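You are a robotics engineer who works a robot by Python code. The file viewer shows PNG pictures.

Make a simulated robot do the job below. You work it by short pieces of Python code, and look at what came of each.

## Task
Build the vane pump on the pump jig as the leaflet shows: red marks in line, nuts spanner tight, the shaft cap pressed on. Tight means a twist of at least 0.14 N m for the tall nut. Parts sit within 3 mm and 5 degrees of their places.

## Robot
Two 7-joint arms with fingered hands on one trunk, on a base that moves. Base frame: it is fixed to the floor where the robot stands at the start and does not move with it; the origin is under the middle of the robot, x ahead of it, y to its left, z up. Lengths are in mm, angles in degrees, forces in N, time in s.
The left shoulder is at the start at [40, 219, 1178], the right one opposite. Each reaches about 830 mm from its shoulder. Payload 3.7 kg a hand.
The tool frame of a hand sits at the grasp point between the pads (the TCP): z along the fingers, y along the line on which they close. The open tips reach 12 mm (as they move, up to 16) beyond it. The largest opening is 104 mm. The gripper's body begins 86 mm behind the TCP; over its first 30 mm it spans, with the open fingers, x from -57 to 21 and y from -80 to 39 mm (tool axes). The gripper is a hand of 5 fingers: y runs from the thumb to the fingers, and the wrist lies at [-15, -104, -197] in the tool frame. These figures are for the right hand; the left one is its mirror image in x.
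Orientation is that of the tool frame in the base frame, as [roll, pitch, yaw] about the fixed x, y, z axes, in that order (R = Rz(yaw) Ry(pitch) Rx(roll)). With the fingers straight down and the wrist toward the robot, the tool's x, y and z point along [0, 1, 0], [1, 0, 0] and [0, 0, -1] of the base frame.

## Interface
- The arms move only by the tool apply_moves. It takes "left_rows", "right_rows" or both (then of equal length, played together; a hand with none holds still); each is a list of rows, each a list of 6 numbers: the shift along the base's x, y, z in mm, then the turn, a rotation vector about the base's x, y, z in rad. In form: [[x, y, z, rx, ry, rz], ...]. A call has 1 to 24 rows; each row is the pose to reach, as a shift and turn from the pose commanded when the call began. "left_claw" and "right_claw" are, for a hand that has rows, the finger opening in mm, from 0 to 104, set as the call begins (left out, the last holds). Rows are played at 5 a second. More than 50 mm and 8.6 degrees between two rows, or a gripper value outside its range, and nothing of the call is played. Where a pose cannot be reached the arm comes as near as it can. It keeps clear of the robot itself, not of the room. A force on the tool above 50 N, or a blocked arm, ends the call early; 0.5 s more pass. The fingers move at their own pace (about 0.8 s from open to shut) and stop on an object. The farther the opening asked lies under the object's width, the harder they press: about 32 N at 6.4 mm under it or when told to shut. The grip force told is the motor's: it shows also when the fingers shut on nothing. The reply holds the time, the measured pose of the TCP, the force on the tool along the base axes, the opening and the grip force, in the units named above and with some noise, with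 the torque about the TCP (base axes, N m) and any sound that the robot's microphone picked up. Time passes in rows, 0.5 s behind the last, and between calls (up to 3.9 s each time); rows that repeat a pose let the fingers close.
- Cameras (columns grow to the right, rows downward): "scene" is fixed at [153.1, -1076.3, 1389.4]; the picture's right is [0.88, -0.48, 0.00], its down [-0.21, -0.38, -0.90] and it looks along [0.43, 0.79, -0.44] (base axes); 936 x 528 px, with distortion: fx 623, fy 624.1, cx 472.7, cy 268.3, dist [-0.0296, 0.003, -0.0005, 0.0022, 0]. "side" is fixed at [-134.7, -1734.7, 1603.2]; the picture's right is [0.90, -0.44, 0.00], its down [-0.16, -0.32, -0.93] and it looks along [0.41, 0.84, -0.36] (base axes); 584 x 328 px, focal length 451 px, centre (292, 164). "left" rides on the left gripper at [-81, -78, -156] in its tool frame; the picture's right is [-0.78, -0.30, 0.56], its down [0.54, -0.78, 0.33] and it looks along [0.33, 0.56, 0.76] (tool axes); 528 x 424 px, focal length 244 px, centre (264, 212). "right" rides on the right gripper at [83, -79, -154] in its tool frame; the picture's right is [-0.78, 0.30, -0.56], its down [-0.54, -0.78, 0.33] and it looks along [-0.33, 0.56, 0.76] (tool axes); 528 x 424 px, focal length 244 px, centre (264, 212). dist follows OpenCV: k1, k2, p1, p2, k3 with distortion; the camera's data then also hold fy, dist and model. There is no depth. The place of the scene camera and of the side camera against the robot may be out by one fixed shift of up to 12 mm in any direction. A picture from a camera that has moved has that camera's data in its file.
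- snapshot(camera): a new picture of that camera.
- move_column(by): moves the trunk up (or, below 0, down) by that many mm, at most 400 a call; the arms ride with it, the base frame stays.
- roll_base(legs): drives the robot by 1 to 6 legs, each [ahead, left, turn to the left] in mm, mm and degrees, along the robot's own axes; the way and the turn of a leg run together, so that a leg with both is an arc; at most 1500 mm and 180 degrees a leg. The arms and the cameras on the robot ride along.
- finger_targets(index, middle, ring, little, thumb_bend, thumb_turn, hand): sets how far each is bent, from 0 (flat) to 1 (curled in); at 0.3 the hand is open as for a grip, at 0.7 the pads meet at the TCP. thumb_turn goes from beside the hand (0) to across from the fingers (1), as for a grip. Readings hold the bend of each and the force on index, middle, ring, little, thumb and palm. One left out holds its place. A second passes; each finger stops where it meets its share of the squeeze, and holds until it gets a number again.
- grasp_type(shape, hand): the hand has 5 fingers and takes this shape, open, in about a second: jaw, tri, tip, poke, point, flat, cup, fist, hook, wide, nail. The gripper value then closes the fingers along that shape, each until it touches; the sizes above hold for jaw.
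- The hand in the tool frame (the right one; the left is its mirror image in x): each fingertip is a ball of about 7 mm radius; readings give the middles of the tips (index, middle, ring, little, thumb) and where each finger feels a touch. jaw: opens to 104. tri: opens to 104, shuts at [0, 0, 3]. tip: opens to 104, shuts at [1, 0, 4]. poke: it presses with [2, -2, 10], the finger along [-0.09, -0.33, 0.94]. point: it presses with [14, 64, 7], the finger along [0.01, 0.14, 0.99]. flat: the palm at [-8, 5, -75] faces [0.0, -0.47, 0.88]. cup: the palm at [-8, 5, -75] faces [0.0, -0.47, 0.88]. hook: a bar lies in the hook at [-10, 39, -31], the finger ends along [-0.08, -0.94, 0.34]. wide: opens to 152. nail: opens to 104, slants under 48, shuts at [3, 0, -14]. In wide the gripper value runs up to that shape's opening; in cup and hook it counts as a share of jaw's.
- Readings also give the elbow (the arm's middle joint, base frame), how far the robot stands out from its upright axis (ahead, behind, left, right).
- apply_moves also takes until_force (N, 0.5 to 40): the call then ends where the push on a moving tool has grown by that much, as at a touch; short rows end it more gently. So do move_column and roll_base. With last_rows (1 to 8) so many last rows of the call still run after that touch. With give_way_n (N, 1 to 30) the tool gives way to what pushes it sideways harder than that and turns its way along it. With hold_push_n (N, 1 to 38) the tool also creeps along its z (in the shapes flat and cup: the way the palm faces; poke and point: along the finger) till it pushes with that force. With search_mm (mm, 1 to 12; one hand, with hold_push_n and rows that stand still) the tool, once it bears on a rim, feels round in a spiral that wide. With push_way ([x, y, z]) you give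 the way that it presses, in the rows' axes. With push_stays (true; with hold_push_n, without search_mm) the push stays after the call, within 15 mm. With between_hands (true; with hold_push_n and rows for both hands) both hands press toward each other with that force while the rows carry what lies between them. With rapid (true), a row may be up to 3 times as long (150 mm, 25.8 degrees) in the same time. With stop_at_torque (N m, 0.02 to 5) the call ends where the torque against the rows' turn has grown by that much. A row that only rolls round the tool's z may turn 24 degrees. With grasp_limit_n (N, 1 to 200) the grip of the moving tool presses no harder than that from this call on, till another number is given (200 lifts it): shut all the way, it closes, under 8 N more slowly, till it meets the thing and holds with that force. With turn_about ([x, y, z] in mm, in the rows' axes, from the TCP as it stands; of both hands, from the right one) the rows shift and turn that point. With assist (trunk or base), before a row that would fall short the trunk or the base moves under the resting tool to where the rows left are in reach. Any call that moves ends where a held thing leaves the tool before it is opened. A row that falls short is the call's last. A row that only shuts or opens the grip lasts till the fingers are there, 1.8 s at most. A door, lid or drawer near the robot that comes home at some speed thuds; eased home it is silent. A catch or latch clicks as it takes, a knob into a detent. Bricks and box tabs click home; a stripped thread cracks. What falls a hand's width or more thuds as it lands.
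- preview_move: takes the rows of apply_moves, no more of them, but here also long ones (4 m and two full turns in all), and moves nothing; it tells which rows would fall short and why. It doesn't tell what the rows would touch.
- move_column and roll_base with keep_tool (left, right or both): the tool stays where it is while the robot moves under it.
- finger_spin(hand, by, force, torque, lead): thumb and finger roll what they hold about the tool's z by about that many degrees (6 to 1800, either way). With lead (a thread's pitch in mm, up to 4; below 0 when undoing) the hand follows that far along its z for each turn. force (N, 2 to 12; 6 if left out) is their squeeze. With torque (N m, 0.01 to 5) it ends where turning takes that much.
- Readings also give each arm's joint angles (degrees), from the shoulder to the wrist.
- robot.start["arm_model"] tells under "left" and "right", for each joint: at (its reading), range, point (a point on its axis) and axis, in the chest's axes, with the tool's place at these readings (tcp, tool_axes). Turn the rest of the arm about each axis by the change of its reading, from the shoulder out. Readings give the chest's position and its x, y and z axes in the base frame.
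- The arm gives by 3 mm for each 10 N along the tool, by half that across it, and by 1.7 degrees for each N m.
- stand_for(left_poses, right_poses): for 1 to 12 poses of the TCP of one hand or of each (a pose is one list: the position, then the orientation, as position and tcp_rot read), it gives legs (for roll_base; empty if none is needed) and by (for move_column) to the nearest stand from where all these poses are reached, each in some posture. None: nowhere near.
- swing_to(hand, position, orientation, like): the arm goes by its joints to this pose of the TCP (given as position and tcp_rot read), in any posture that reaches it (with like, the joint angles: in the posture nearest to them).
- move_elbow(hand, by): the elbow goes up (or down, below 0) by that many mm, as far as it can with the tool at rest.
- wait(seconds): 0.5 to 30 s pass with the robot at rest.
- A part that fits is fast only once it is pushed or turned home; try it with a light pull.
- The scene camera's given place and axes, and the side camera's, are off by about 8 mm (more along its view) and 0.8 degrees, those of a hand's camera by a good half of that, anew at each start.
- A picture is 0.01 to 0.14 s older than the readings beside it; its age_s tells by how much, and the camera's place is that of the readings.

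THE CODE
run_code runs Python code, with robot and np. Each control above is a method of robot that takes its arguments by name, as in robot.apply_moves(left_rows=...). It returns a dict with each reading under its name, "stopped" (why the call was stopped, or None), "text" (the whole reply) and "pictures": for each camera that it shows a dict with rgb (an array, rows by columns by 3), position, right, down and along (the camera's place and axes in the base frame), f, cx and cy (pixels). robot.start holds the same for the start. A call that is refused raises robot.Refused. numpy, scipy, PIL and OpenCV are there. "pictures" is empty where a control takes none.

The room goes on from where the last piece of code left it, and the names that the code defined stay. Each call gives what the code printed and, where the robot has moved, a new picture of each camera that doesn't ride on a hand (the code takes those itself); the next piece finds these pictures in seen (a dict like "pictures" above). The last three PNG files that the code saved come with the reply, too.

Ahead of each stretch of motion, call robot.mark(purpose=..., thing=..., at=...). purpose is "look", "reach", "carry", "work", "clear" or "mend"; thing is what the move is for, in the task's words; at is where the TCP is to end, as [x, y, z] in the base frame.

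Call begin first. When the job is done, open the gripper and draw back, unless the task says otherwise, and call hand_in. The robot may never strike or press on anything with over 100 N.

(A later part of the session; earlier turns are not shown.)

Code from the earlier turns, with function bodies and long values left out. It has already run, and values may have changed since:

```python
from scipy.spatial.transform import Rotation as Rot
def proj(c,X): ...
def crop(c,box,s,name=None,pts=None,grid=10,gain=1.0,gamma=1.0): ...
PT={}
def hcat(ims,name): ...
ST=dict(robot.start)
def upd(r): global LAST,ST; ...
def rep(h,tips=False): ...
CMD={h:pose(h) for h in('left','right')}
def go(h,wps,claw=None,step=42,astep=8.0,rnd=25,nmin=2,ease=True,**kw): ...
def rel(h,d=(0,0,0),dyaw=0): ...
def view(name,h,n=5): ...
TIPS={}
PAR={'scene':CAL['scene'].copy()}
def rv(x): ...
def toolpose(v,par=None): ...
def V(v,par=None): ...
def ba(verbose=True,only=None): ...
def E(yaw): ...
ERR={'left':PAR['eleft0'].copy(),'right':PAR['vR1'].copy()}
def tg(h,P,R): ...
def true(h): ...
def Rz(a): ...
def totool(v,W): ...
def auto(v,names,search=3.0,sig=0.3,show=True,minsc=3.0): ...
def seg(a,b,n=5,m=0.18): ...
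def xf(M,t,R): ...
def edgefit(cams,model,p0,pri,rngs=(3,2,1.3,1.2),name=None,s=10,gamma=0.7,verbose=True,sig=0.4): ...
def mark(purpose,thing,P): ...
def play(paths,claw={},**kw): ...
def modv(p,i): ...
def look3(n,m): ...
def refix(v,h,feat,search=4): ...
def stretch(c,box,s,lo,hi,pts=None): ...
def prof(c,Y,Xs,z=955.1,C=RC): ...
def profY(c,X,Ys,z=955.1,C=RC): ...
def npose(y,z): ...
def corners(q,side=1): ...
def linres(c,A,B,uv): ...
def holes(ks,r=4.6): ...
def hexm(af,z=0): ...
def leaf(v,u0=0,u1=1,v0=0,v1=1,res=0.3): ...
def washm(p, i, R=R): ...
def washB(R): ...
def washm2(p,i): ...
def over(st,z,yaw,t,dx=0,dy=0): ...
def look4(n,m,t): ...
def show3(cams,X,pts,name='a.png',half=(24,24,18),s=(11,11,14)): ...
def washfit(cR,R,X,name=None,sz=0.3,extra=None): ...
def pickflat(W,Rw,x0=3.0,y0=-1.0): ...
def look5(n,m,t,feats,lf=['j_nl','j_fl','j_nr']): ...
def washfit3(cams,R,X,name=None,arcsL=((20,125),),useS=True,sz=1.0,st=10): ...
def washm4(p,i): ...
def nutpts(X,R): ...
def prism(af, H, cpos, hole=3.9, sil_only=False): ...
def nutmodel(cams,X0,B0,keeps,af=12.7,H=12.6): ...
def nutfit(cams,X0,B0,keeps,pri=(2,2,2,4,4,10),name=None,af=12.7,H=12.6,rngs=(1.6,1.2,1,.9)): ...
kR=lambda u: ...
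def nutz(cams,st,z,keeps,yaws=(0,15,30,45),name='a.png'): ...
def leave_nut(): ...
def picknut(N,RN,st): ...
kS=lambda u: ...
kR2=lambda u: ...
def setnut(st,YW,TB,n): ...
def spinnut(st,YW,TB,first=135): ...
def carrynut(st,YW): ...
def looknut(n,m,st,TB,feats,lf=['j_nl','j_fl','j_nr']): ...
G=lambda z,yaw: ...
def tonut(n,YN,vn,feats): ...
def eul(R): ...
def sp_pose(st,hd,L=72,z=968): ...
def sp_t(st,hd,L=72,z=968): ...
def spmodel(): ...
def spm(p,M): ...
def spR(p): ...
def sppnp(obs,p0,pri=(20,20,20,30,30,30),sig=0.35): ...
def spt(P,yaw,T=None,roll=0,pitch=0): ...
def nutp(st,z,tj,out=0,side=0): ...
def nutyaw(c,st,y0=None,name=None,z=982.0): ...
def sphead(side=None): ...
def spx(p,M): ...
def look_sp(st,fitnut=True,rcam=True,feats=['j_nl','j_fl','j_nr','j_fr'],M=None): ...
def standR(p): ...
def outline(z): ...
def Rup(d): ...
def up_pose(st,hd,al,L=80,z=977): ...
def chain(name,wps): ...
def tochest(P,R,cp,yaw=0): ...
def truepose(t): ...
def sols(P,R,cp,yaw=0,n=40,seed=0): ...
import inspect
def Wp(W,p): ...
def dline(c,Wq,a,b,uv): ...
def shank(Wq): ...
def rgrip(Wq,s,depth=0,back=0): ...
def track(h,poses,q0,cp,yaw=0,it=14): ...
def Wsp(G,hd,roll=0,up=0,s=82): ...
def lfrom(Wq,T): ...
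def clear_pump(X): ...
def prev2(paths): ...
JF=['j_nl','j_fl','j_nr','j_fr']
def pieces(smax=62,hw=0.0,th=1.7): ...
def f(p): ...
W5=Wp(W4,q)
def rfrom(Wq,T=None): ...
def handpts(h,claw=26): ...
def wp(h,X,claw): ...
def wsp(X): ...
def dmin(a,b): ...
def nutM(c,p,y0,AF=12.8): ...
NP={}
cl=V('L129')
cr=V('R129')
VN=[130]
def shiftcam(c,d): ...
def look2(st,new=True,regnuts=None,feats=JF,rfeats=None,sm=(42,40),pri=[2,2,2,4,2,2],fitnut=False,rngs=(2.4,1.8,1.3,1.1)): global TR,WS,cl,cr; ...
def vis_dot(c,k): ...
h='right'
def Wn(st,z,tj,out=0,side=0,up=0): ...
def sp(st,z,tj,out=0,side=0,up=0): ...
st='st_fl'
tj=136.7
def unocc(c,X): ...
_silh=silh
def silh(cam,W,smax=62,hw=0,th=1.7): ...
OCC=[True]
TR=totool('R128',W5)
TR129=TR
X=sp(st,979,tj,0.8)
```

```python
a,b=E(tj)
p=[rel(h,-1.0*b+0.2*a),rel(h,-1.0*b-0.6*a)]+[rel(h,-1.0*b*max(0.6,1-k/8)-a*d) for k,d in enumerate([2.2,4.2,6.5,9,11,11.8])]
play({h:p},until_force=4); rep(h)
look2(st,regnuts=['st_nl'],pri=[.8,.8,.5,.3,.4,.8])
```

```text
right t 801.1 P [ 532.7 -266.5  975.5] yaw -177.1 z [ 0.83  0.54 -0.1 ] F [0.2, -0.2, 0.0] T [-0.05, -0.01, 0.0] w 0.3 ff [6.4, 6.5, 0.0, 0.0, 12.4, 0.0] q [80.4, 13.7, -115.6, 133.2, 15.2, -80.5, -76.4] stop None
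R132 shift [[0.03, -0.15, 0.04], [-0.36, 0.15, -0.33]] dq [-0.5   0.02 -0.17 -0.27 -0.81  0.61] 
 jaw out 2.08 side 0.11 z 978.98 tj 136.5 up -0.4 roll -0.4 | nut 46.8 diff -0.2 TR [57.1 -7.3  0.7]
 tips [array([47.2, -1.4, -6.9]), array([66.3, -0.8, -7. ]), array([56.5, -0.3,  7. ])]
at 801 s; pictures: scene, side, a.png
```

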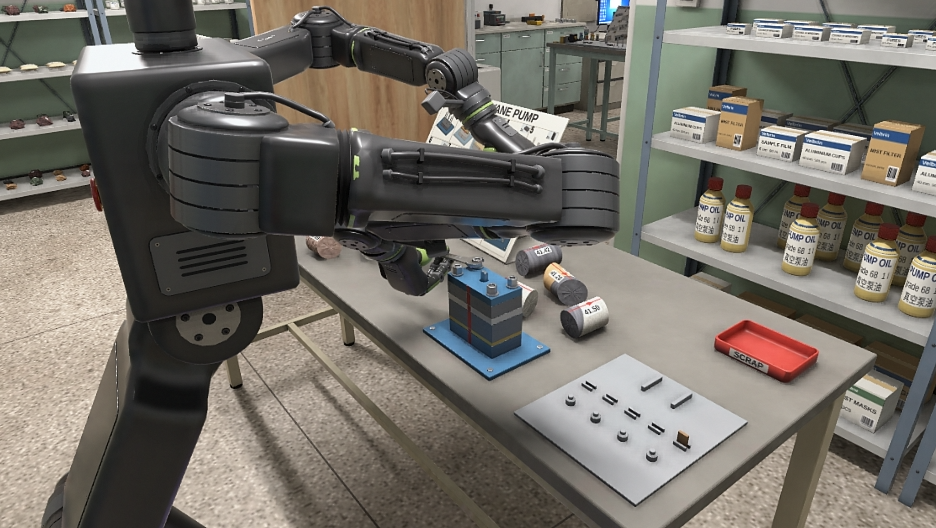

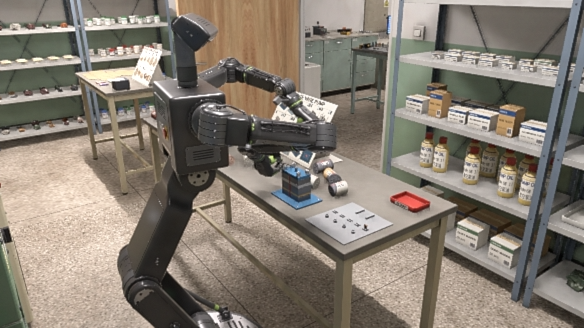

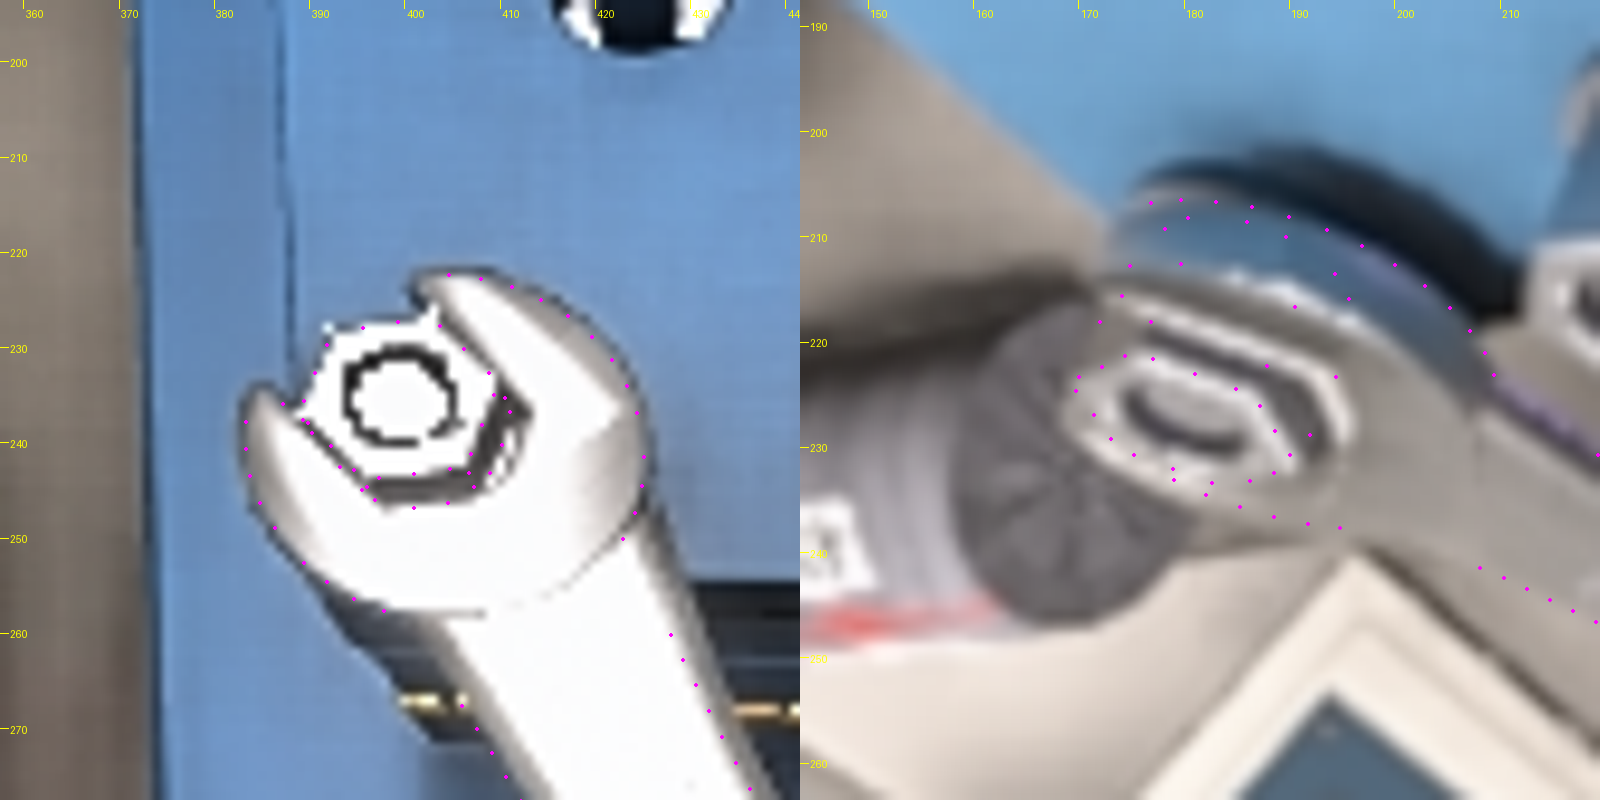

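```python
def arcrows(st,d,n,inn=0,axis=None):
    P,R=CMD['right']; C=np.array([*NP[st][:2],976.5])-ERR['right'][:3]; a=(R@TR[1])[:,0]; out=[]
    for k in range(1,n+1):
        Q=Rz(-d*k/n); out.append((C+Q@(P-inn*a*min(1,2*k/n)-C),Q@R))
    return out
def twist(st,F0=None,T0=None):
    F=np.array(ST['right_mean force']); T=np.array(ST['right_wrist_torque']); r=true('right')[0]-np.array([*NP[st][:2],976.5])
    F0=np.zeros(3) if F0 is None else F0
    a=np.cross(r,F-F0)[2]/1000
    print('t %.1f meanF'%ST['clock'],F,'F',ST['right_ft_force'],'T',T,'rxF %.3f total %.3f'%(a,a+T[2]),'ff',ST['right_finger forces'],ST.get('sound'),LAST.get('stopped'))
    ex=[l for l in LAST['text'].split('\n') if 'sound' in l.lower() or 'crack' in l.lower() or 'micro' in l.lower()]
    if ex: print(ex)
    return a
def step(st,d,n,inn=0,still=3,F0=None):
    p=arcrows(st,d,n,inn); play({'right':p+[p[-1]]*still}); return twist(st,F0)
mark('work','nut',CMD[h])
step(st,3,2,1.3); F0=np.array(ST['right_mean force'])
step(st,4,3,0,F0=F0)
print(LAST['text'])
look2(st,regnuts=['st_nl'],pri=[.8,.8,.5,.3,.4,1.5])
```

```text
t 802.2 meanF [-0.79  0.3  -0.54] F [-1.5, 0.5, -1.2] T [-0.04 -0.02  0.03] rxF 0.030 total 0.060 ff [6.5, 6.8, 0.1, 0.0, 12.4, 0.1] None None
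t 803.5 meanF [-1.32  0.13 -0.92] F [-1.4, 0.1, -1.0] T [-0.06  0.02  0.04] rxF 0.032 total 0.072 ff [6.5, 6.8, 0.1, 0.1, 12.5, 0.0] None None
clock: 803.5
left_position: [648.2, -272.5, 1039.7]
left_tcp_rot: [180.0, 0.5, 37.7]
left_ft_force: [-0.1, -0.1, 1.0]
left_mean force: [-0.11, 0.1, 0.4]
left_wrist_torque: [0.0, 0.0, 0.0]
left_width: 24.5
left_finger_force: 0.1
left_shape: tri
left_bend: [0.61, 0.61, 0.95, 0.96, 0.6, 1.0]
left_finger forces: [0.1, 0.0, 0.0, 0.1, 0.0, 0.0]
left_fingertips: [[-8.9, 19.2, 4.2], [8.6, 18.8, 3.8], [24.4, -6.5, -55.8], [35.7, -7.6, -62.4], [-0.4, -19.1, 2.7]]
left_joint angles: [100.1, 39.7, -102.4, 107.7, 84.1, -46.4, 19.9]
left_elbow: [460.5, 79.5, 1279.5]
right_position: [537.6, -264.6, 974.1]
right_tcp_rot: [-95.7, 3.6, -64.5]
right_ft_force: [-1.4, 0.1, -1.0]
right_mean force: [-1.32, 0.13, -0.92]
right_wrist_torque: [-0.06, 0.02, 0.04]
right_width: 0.3
right_finger_force: 13.2
right_shape: tri
right_bend: [0.7, 0.7, 1.0, 1.0, 0.68, 1.0]
right_finger forces: [6.5, 6.8, 0.1, 0.1, 12.5, 0.0]
right_fingertips: [[9.2, 5.0, 4.0], [-9.9, 6.3, 3.9], [-24.8, -3.9, -66.7], [-36.2, -6.2, -71.4], [-1.0, -8.1, 1.7]]
right_touch: [[9.1, 0.4, 3.1], [-9.5, 1.4, 4.7], -, -, [0.1, -3.8, 2.3]]
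right_joint angles: [78.0, 9.6, -113.2, 130.3, 17.1, -87.7, -72.7]
right_elbow: [515.7, -582.5, 1162.8]
right joints allow a turn about the tool's z of: [170.0, -60.0]
trunk travel left (down, up): [-474.0, -2.0]
robot x, y, heading: [168.8, -328.5, 0.0]
stands out: [543.0, 285.0, 475.0, 329.0]
chest position: [172.3, -326.4, 1235.4]
chest axes: [[1.0, 0.0013, -0.0025], [-0.0013, 1.0, -0.0008], [0.0025, 0.0008, 1.0]]
R133 shift [[-0.02, -0.08, 0.02], [-0.31, 0.09, -0.4]] dq [ 0.87  0.3   0.54 -0.12  0.49  1.45] 
 jaw out 1.71 side -0.01 z 979.02 tj 130.9 up -0.8 roll -0.5 | nut 46.8 diff -5.9 TR [57.2 -7.9  1.6]
 tips [array([47.4, -1.7, -7.1]), array([66.5, -1.5, -6.9]), array([56.6, -0.9,  6.9])]
at 804 s; pictures: scene, side, a.png
```

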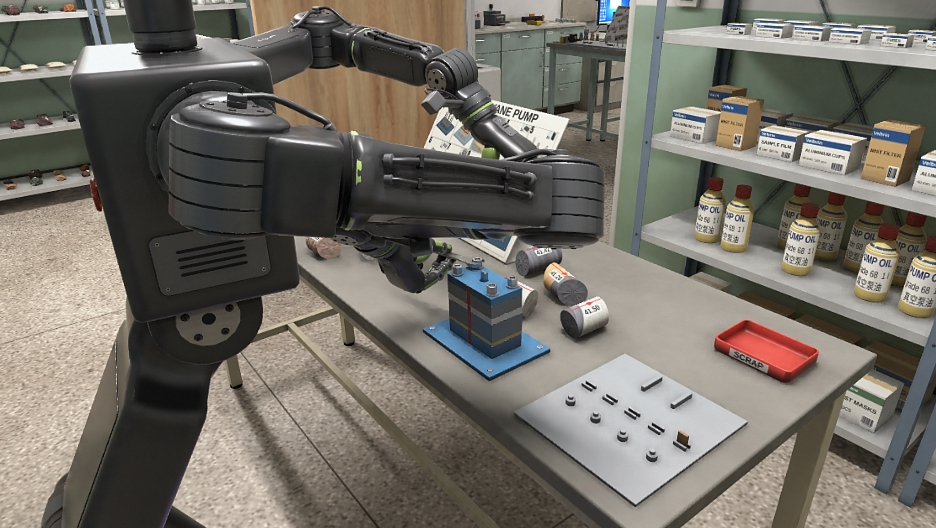

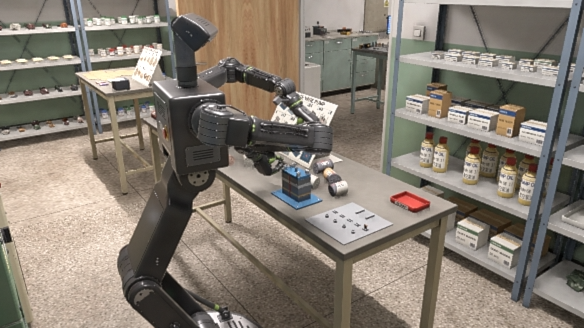

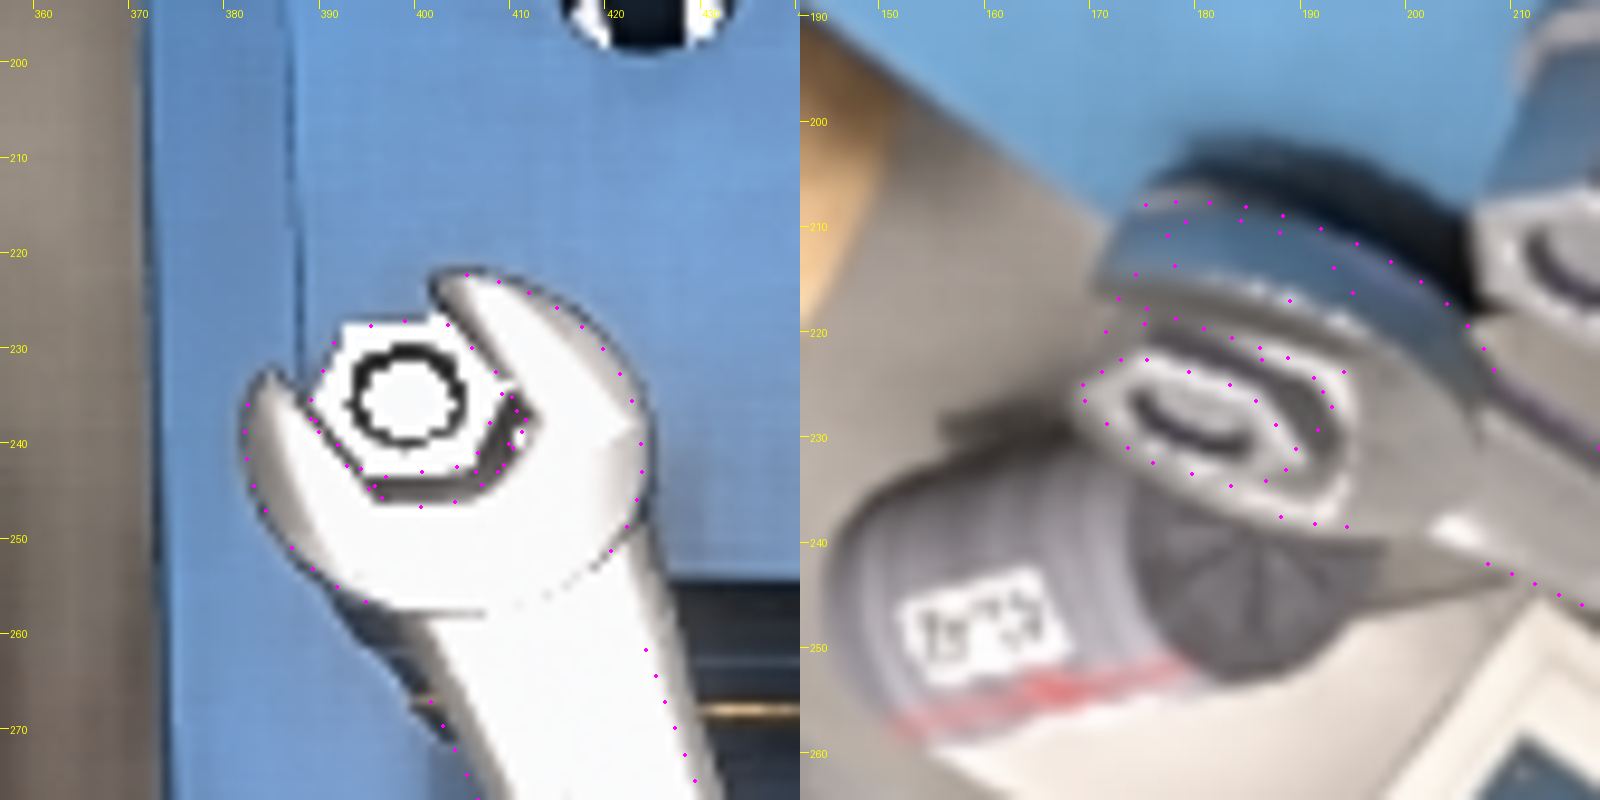

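```python
def nutang(st):
    M=lambda p,i:xf(np.vstack([seg(Vx[i],Vx[i+1],7,.12) for i in range(6)]),NP[st][:3],Rz(p[0]))
    Vx,_=prism(12.8,12,np.array([0,0,100.]))
    return edgefit([cl],M,[NP[st][3]],[10],rngs=(1.5,1.2,1),gamma=2,verbose=False)[0]
log=[]
for i in range(2):
    a=step(st,4,3); log.append((a,ST['right_wrist_torque'][2]))
    if a>0.15: break
look2(st,regnuts=['st_nl'],pri=[.8,.8,.5,.3,.4,2.5])
```

```text
t 804.8 meanF [-1.69  0.52 -0.59] F [-2.2, 0.9, 0.3] T [-0.02  0.    0.  ] rxF 0.079 total 0.079 ff [6.4, 6.7, 0.1, 0.1, 12.4, 0.0] None None
t 806.1 meanF [-1.99 -0.39 -0.84] F [-1.6, -0.6, -0.4] T [0.04 0.03 0.01] rxF 0.119 total 0.129 ff [6.8, 6.3, 0.1, 0.0, 12.4, 0.0] None None
R134 shift [[-0.03, -0.03, 0.0], [-0.27, 0.05, -0.42]] dq [-0.45  0.04 -0.34 -0.05 -0.32  0.14] 
 jaw out 1.81 side -0.11 z 978.90 tj 123.2 up -0.5 roll -0.4 | nut 46.8 diff -13.6 TR [57.  -7.5  1.2]
 tips [array([47.1, -2.2, -7. ]), array([66.3, -2.1, -7. ]), array([56.3, -0.9,  7.4])]
at 806 s; pictures: scene, side, a.png
```

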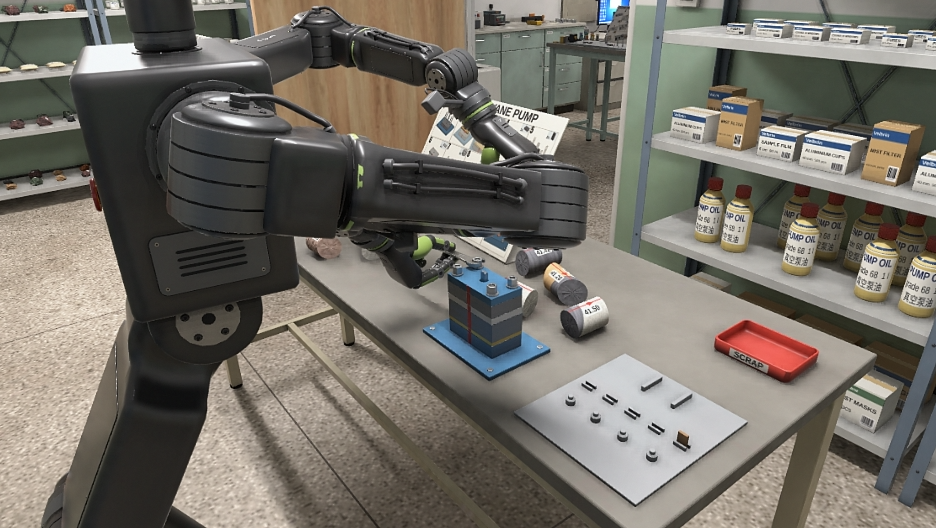

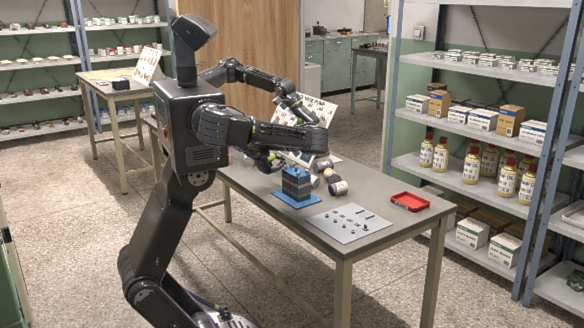

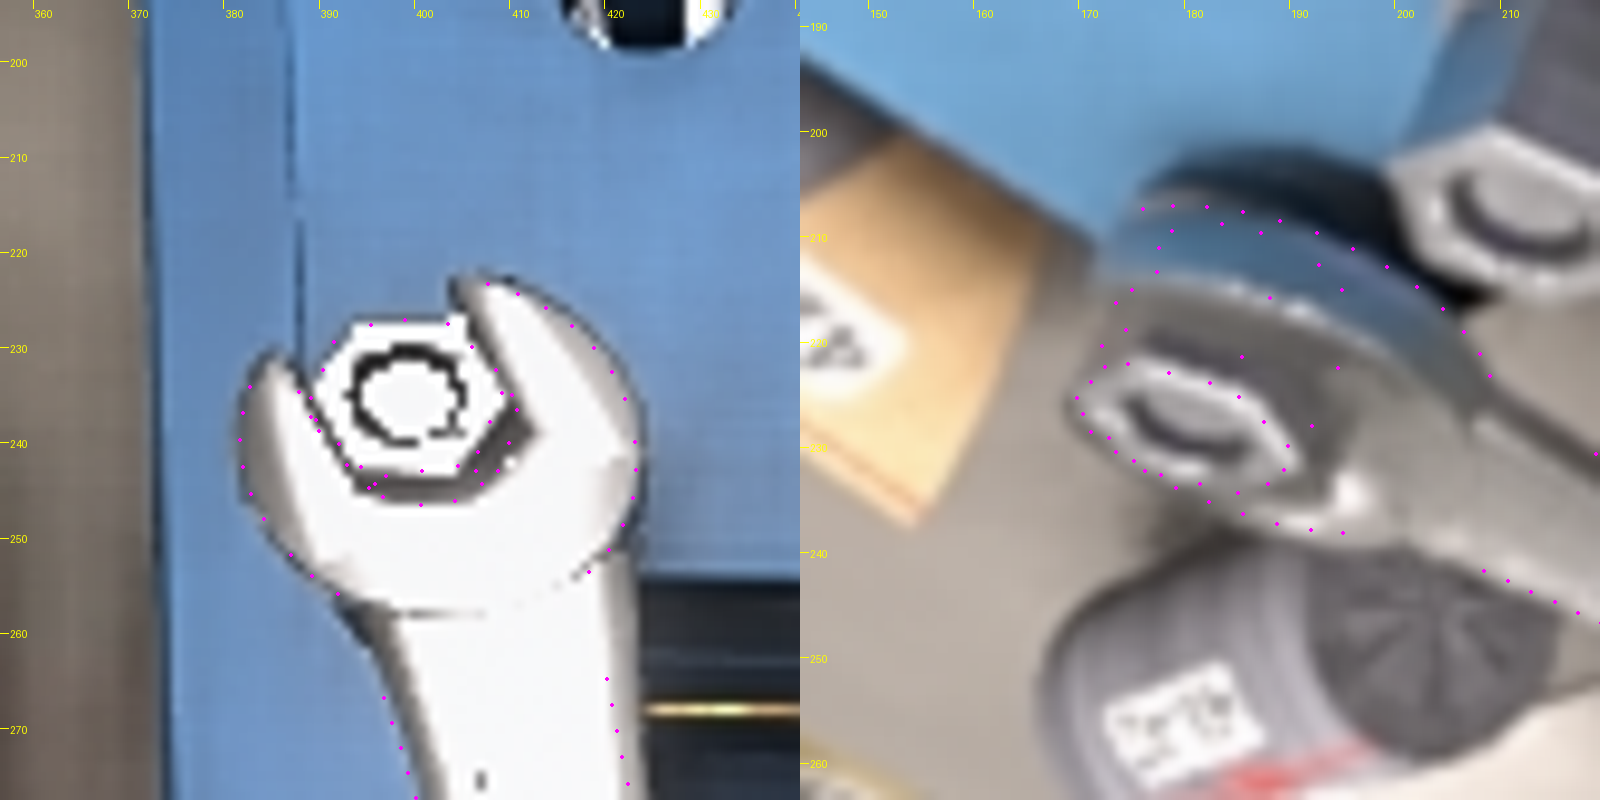

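```python
prev2({'right':arcrows(st,30,10)})
a=step(st,8,4,still=4)
if a<0.18: a=step(st,4,2,still=4)
rep(h)
look2(st,regnuts=['st_nl'],pri=[.8,.8,.5,.3,.4,2.5])
```

```text
every row is in reach
right fingertips at the last pose, as now bent (base frame): [[579.0, -267.0, 969.0], [583.0, -249.0, 970.0], [519.0, -220.0, 987.0], [516.0, -208.0, 991.0], [580.0, -258.0, 983.0]]
t 807.8 meanF [-2.47 -0.31 -0.72] F [-1.7, -1.3, -0.7] T [-0.02  0.02  0.05] rxF 0.147 total 0.197 ff [6.4, 7.0, 0.0, 0.0, 12.8, 0.0] None None
t 809.1 meanF [-2.64  0.33 -0.84] F [-1.9, 1.1, -1.8] T [-0.02  0.01  0.03] rxF 0.152 total 0.182 ff [7.0, 6.9, 0.0, 0.0, 12.9, 0.1] None None
right t 809.1 P [ 557.2 -257.8  975.3] yaw 153.3 z [ 0.99  0.1  -0.1 ] F [-1.9, 1.1, -1.8] T [-0.02, 0.01, 0.03] w 0.6 ff [7.0, 6.9, 0.0, 0.0, 12.9, 0.1] q [72.8, -0.6, -106.5, 118.3, 23.3, -103.2, -64.4] stop None
R135 shift [[0.0, -0.1, 0.03], [-0.23, -0.14, -0.49]] dq [ 0.92  0.23  0.36 -0.42  0.08  3.18] 
 jaw out 1.90 side -0.31 z 979.07 tj 114.1 up -0.6 roll -0.7 | nut 46.8 diff -22.7 TR [56.9 -8.   2.1]
 tips [array([46.9, -3.9, -7.3]), array([65.8, -6.1, -6.7]), array([56.3, -4.3,  6.7])]
at 809 s; pictures: scene, side, a.png
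```

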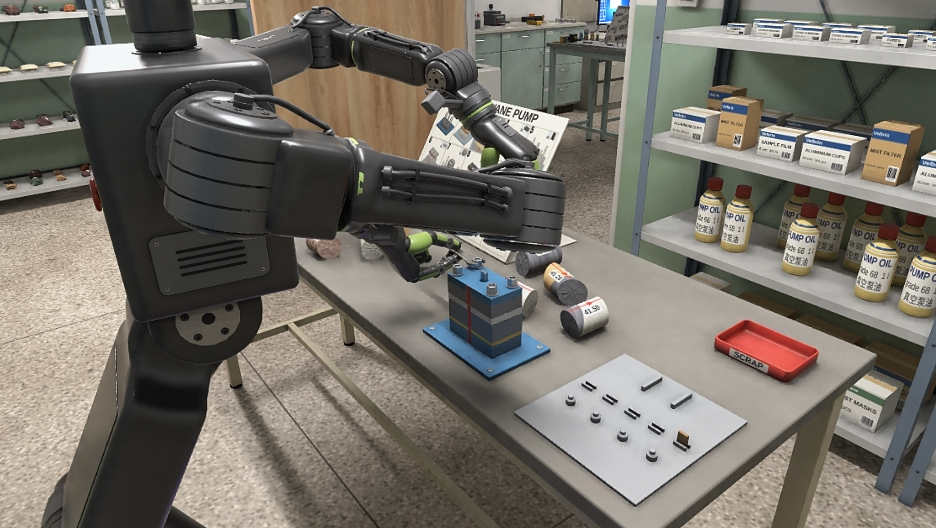

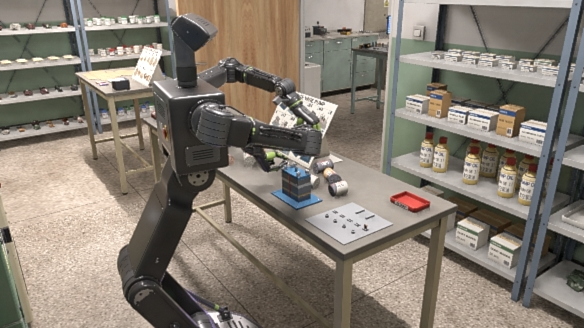

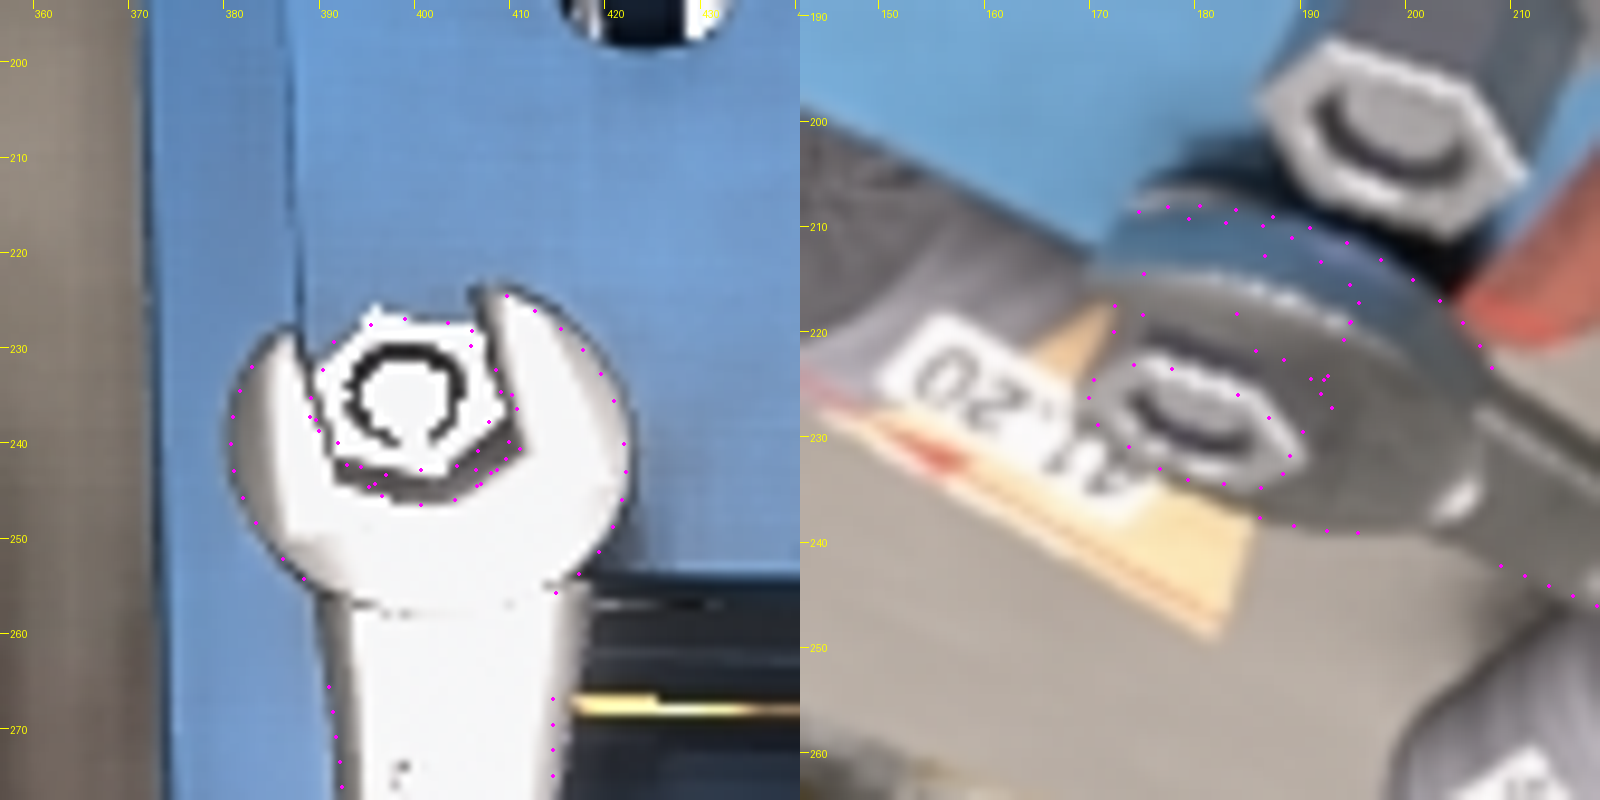

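```python
rep(h,True); print(ST['right_touch'])
Pt,Rt=true(h); tw=np.array([Pt+Rt@np.array(t) for t in np.array(ST['right_fingertips'])[[0,1,4]]])
OCC[0]=False
M=np.vstack([_silh(cl,WS,135,0.2,1.4)])
im1=crop(cl,(365,215,475,424),4.5,pts=proj(cl,np.vstack([xf(M,*WS)[:,:3],tw])),gamma=1.3)
im2=crop(cr,(165,190,300,300),7,pts=proj(cr,np.vstack([xf(_silh(cr,WS,70,0.2,1.4),*WS)[:,:3],tw])),gamma=0.7)
OCC[0]=True
hcat([im1,im2],'a.png')
```

```text
right t 809.1 P [ 557.2 -257.8  975.3] yaw 153.3 z [ 0.99  0.1  -0.1 ] F [-1.9, 1.1, -1.8] T [-0.02, 0.01, 0.03] w 0.6 ff [7.0, 6.9, 0.0, 0.0, 12.9, 0.1] q [72.8, -0.6, -106.5, 118.3, 23.3, -103.2, -64.4] stop None
  tips [[9.2, 5.0, 4.0], [-9.8, 5.6, 5.1], [-24.8, -3.9, -66.7], [-36.2, -6.2, -71.4], [-1.2, -8.2, 2.2]] bend [0.7, 0.7, 1.0, 1.0, 0.68, 1.0]
[[7.3, -0.5, 2.6], [-9.9, 3.4, 2.0], None, None, [-0.3, -3.2, 2.4]]
at 809 s; pictures: a.png
```

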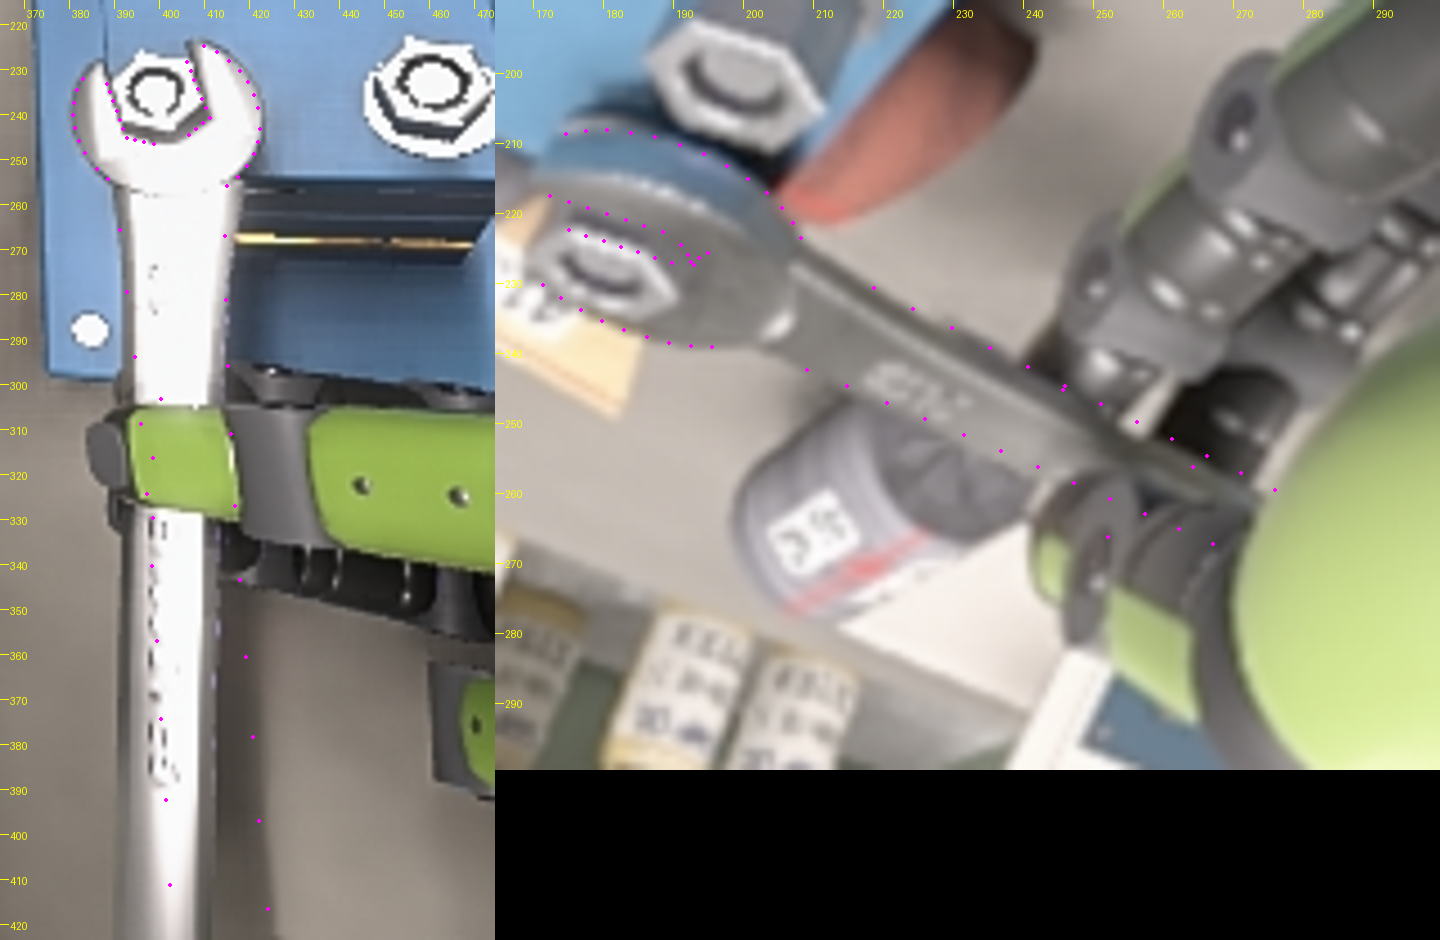

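```python
def tailM(cam,W,s0=80,s1=130):
    C=W[1].T@(np.array(cam['position'])-W[0]); out=[]
    for sg in(-1,1):
        s=np.linspace(s0,s1,14); s=s if sg<0 else s[::-1]
        p=np.stack([s,0*s+6.1*sg,0*s-2.5],1); t=np.gradient(p,axis=0); t/=np.linalg.norm(t,axis=1)[:,None]
        out.append(xf(np.hstack([p,t]),np.array([1.5,0,0]),Rz(-15)))
    M=np.vstack(out); u=proj(cam,xf(M,*W)[:,:3]); return M[(u[:,0]>6)&(u[:,0]<521)&(u[:,1]>6)&(u[:,1]<417)]
src=inspect.getsource(look2).replace("Ms=[silh(cams[i],W0,sm[i],0.2,1.4) for i in(0,1)]","Ms=[silh(cams[i],W0,sm[i],0.3,1.4) for i in(0,1)]; Ms[0]=np.vstack([Ms[0],tailM(cl,W0)])")
LOOK2=src; exec(src)
TR=(TR[0],TR[1]@Rz(-2.9))
look2(st,new=False,regnuts=['st_nl'],pri=[.8,.8,.5,.3,.4,1.5],rngs=(3,2.2,1.5,1.1))
OCC[0]=False
crop(cl,(365,215,475,424),4.5,'b.png',pts=proj(cl,xf(np.vstack([_silh(cl,WS,50,0.3,1.4),tailM(cl,WS)]),*WS)[:,:3]),gamma=1.3); OCC[0]=True
print(TR[1],TR129[1])
```

```text
R135 shift [[0.0, -0.1, 0.03], [-0.23, -0.14, -0.49]] dq [-0.13 -0.2   0.01 -0.33  0.92  0.31] 
 jaw out 1.78 side -0.03 z 979.08 tj 111.5 up -1.6 roll -0.8 | nut 46.8 diff -25.3 TR [57. -8.  2.]
 tips [array([47.3, -1.8, -6.5]), array([66.3, -3.2, -5.7]), array([56.6, -1.8,  7.6])]
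[[-0.96  0.28 -0.08]
 [ 0.12  0.1  -0.99]
 [-0.27 -0.96 -0.13]] [[-0.97  0.25 -0.04]
 [ 0.06  0.08 -0.99]
 [-0.25 -0.96 -0.1 ]]
at 809 s; pictures: a.png, b.png
```

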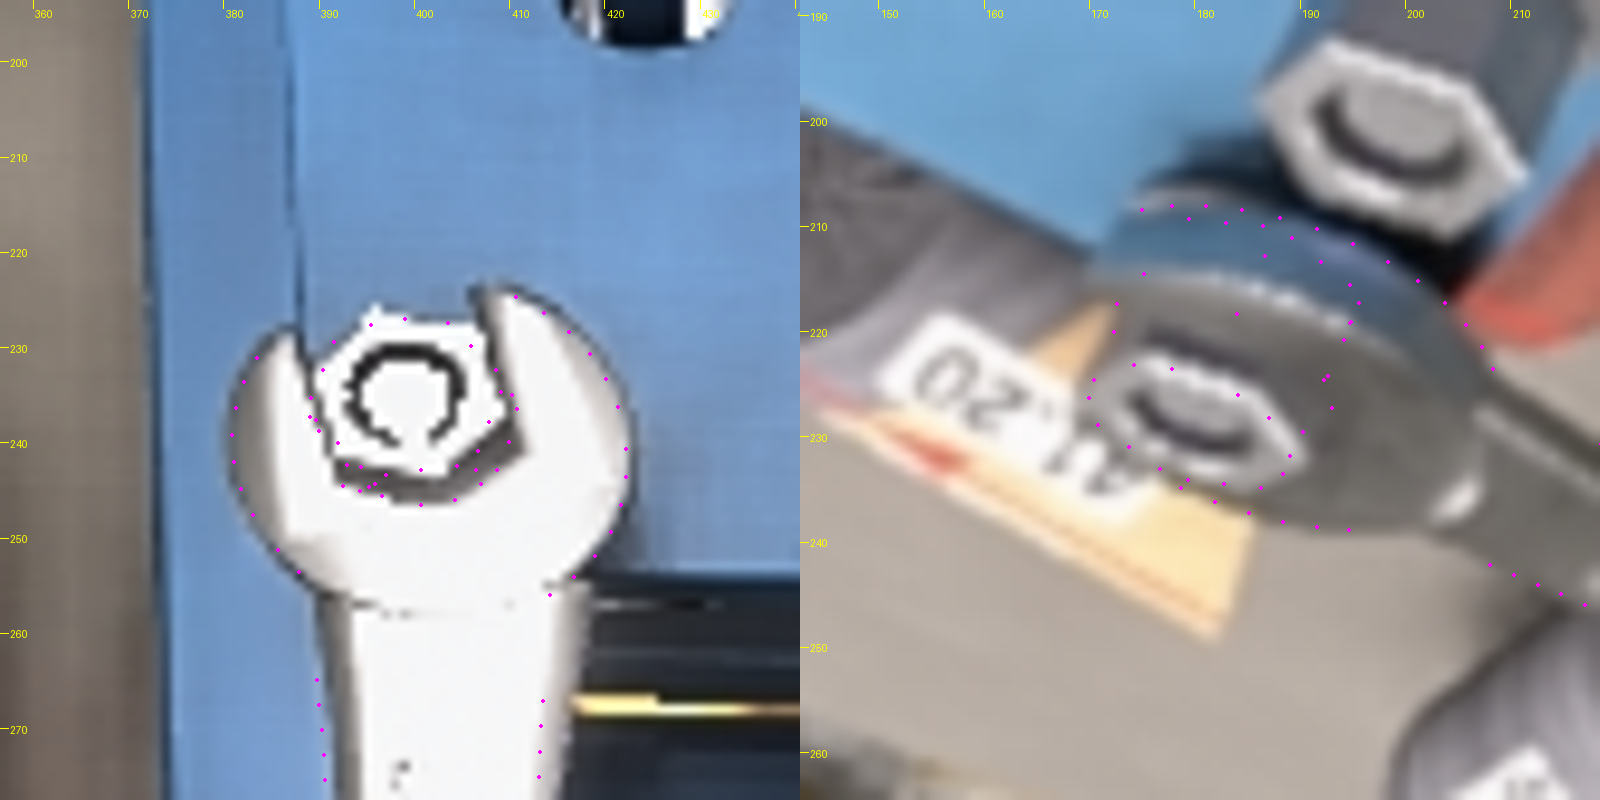

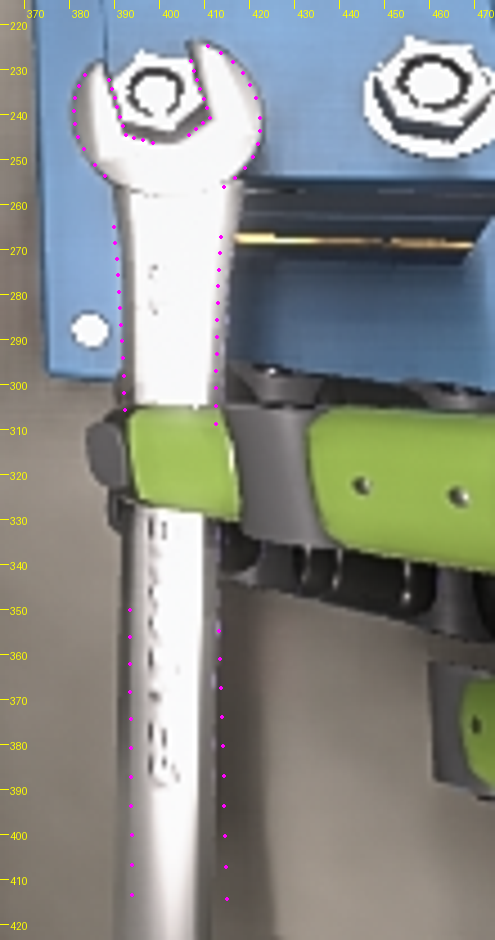

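```python
a=step(st,6,3,still=4); rep(h,True)
look2(st,regnuts=['st_nl'],pri=[.8,.8,.5,.3,.4,1.5])
Vx,_=prism(12.8,12,np.array([0,0,100.]))
HX=np.vstack([seg(Vx[i],Vx[i+1],7,.12) for i in range(6)])
for y0 in(16,20,24): print(edgefit([cl,cr],lambda p,i:xf(HX,NP[st][:3],Rz(p[0])),[y0],[10],rngs=(1.5,1.2,1),gamma=2,verbose=False))
```

```text
t 810.6 meanF [-2.57  0.4  -0.63] F [-2.3, 1.0, -0.3] T [-0.03  0.    0.04] rxF 0.151 total 0.191 ff [6.8, 7.1, 0.1, 0.0, 12.9, 0.0] None None
right t 810.6 P [ 563.5 -257.6  975.6] yaw 147.6 z [ 0.99 -0.   -0.1 ] F [-2.3, 1.0, -0.3] T [-0.03, 0.0, 0.04] w 0.6 ff [6.8, 7.1, 0.1, 0.0, 12.9, 0.0] q [68.7, -2.5, -102.8, 113.9, 21.8, -107.9, -65.3] stop None
  tips [[9.2, 5.0, 4.0], [-9.8, 5.6, 5.1], [-24.8, -3.9, -66.7], [-36.2, -6.2, -71.4], [-1.2, -8.2, 2.2]] bend [0.7, 0.7, 1.0, 1.0, 0.68, 1.0]
R136 shift [[0.06, -0.06, 0.02], [-0.37, -0.32, -0.77]] dq [ 0.15  0.31 -0.01  0.01 -0.41  0.73] 
 jaw out 1.91 side -0.18 z 979.16 tj 106.3 up -1.4 roll -1.0 | nut 46.8 diff 29.5 TR [56.7 -7.9  2.1]
 tips [array([46.9, -2.2, -6.9]), array([65.9, -3.9, -6.1]), array([56.3, -2.4,  7.2])]
[16.25]
[17.19]
[17.4]
at 811 s; pictures: scene, side, a.png
```

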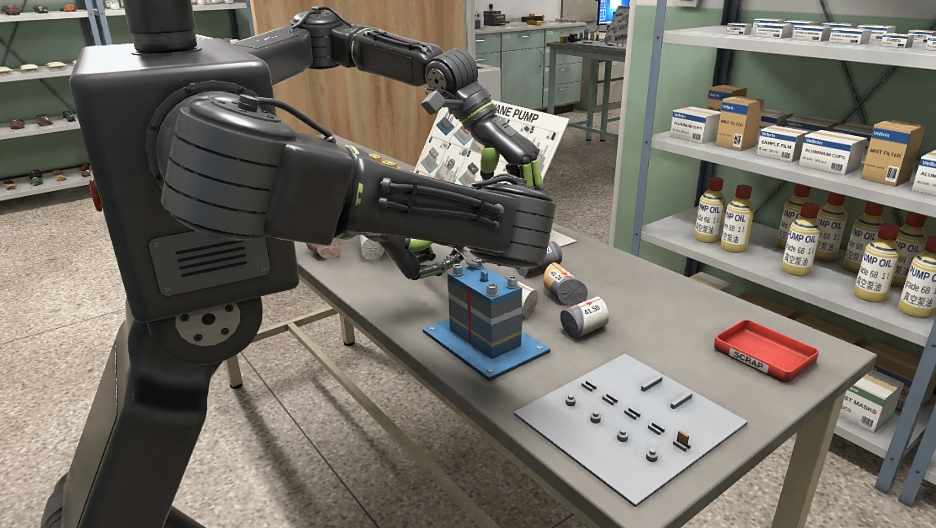

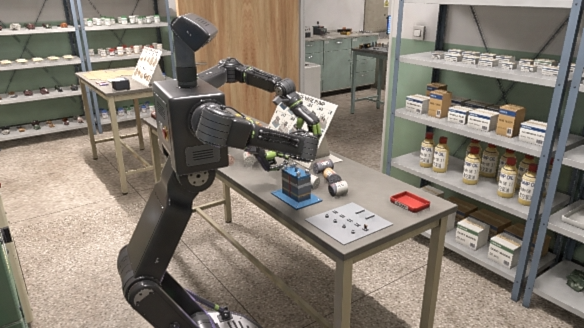

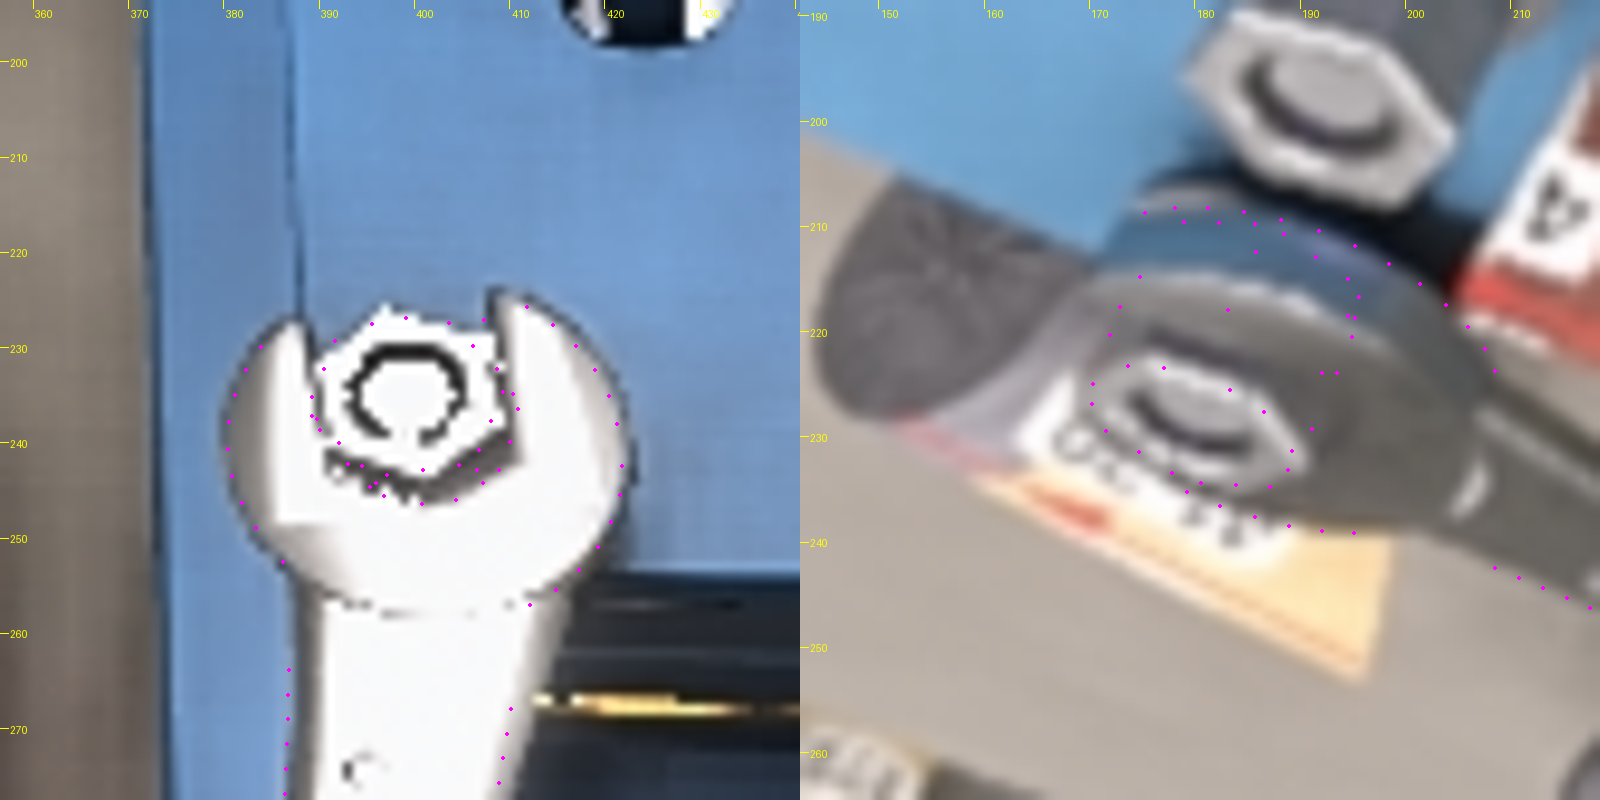

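```python
a=step(st,6,3,still=9); rep(h,True); print([l for l in LAST['text'].split('\n') if l.split(':')[0] not in ST])
```

```text
t 813.1 meanF [-3.27 -0.04 -0.6 ] F [-2.5, -0.3, -1.3] T [ 0.03  0.02 -0.03] rxF 0.193 total 0.163 ff [6.6, 6.8, 0.1, 0.0, 12.5, 0.0] None None
right t 813.1 P [ 569.6 -257.1  975. ] yaw 142.3 z [ 0.99 -0.1  -0.1 ] F [-2.5, -0.3, -1.3] T [0.03, 0.02, -0.03] w 0.3 ff [6.6, 6.8, 0.1, 0.0, 12.5, 0.0] q [63.2, -4.2, -98.0, 109.3, 18.0, -112.4, -68.2] stop None
  tips [[9.2, 5.0, 4.0], [-9.8, 5.6, 5.1], [-24.8, -3.9, -66.7], [-36.2, -6.2, -71.4], [-1.4, -9.2, 2.0]] bend [0.7, 0.7, 1.0, 1.0, 0.68, 1.0]
[]
at 813 s; pictures: scene, side
```

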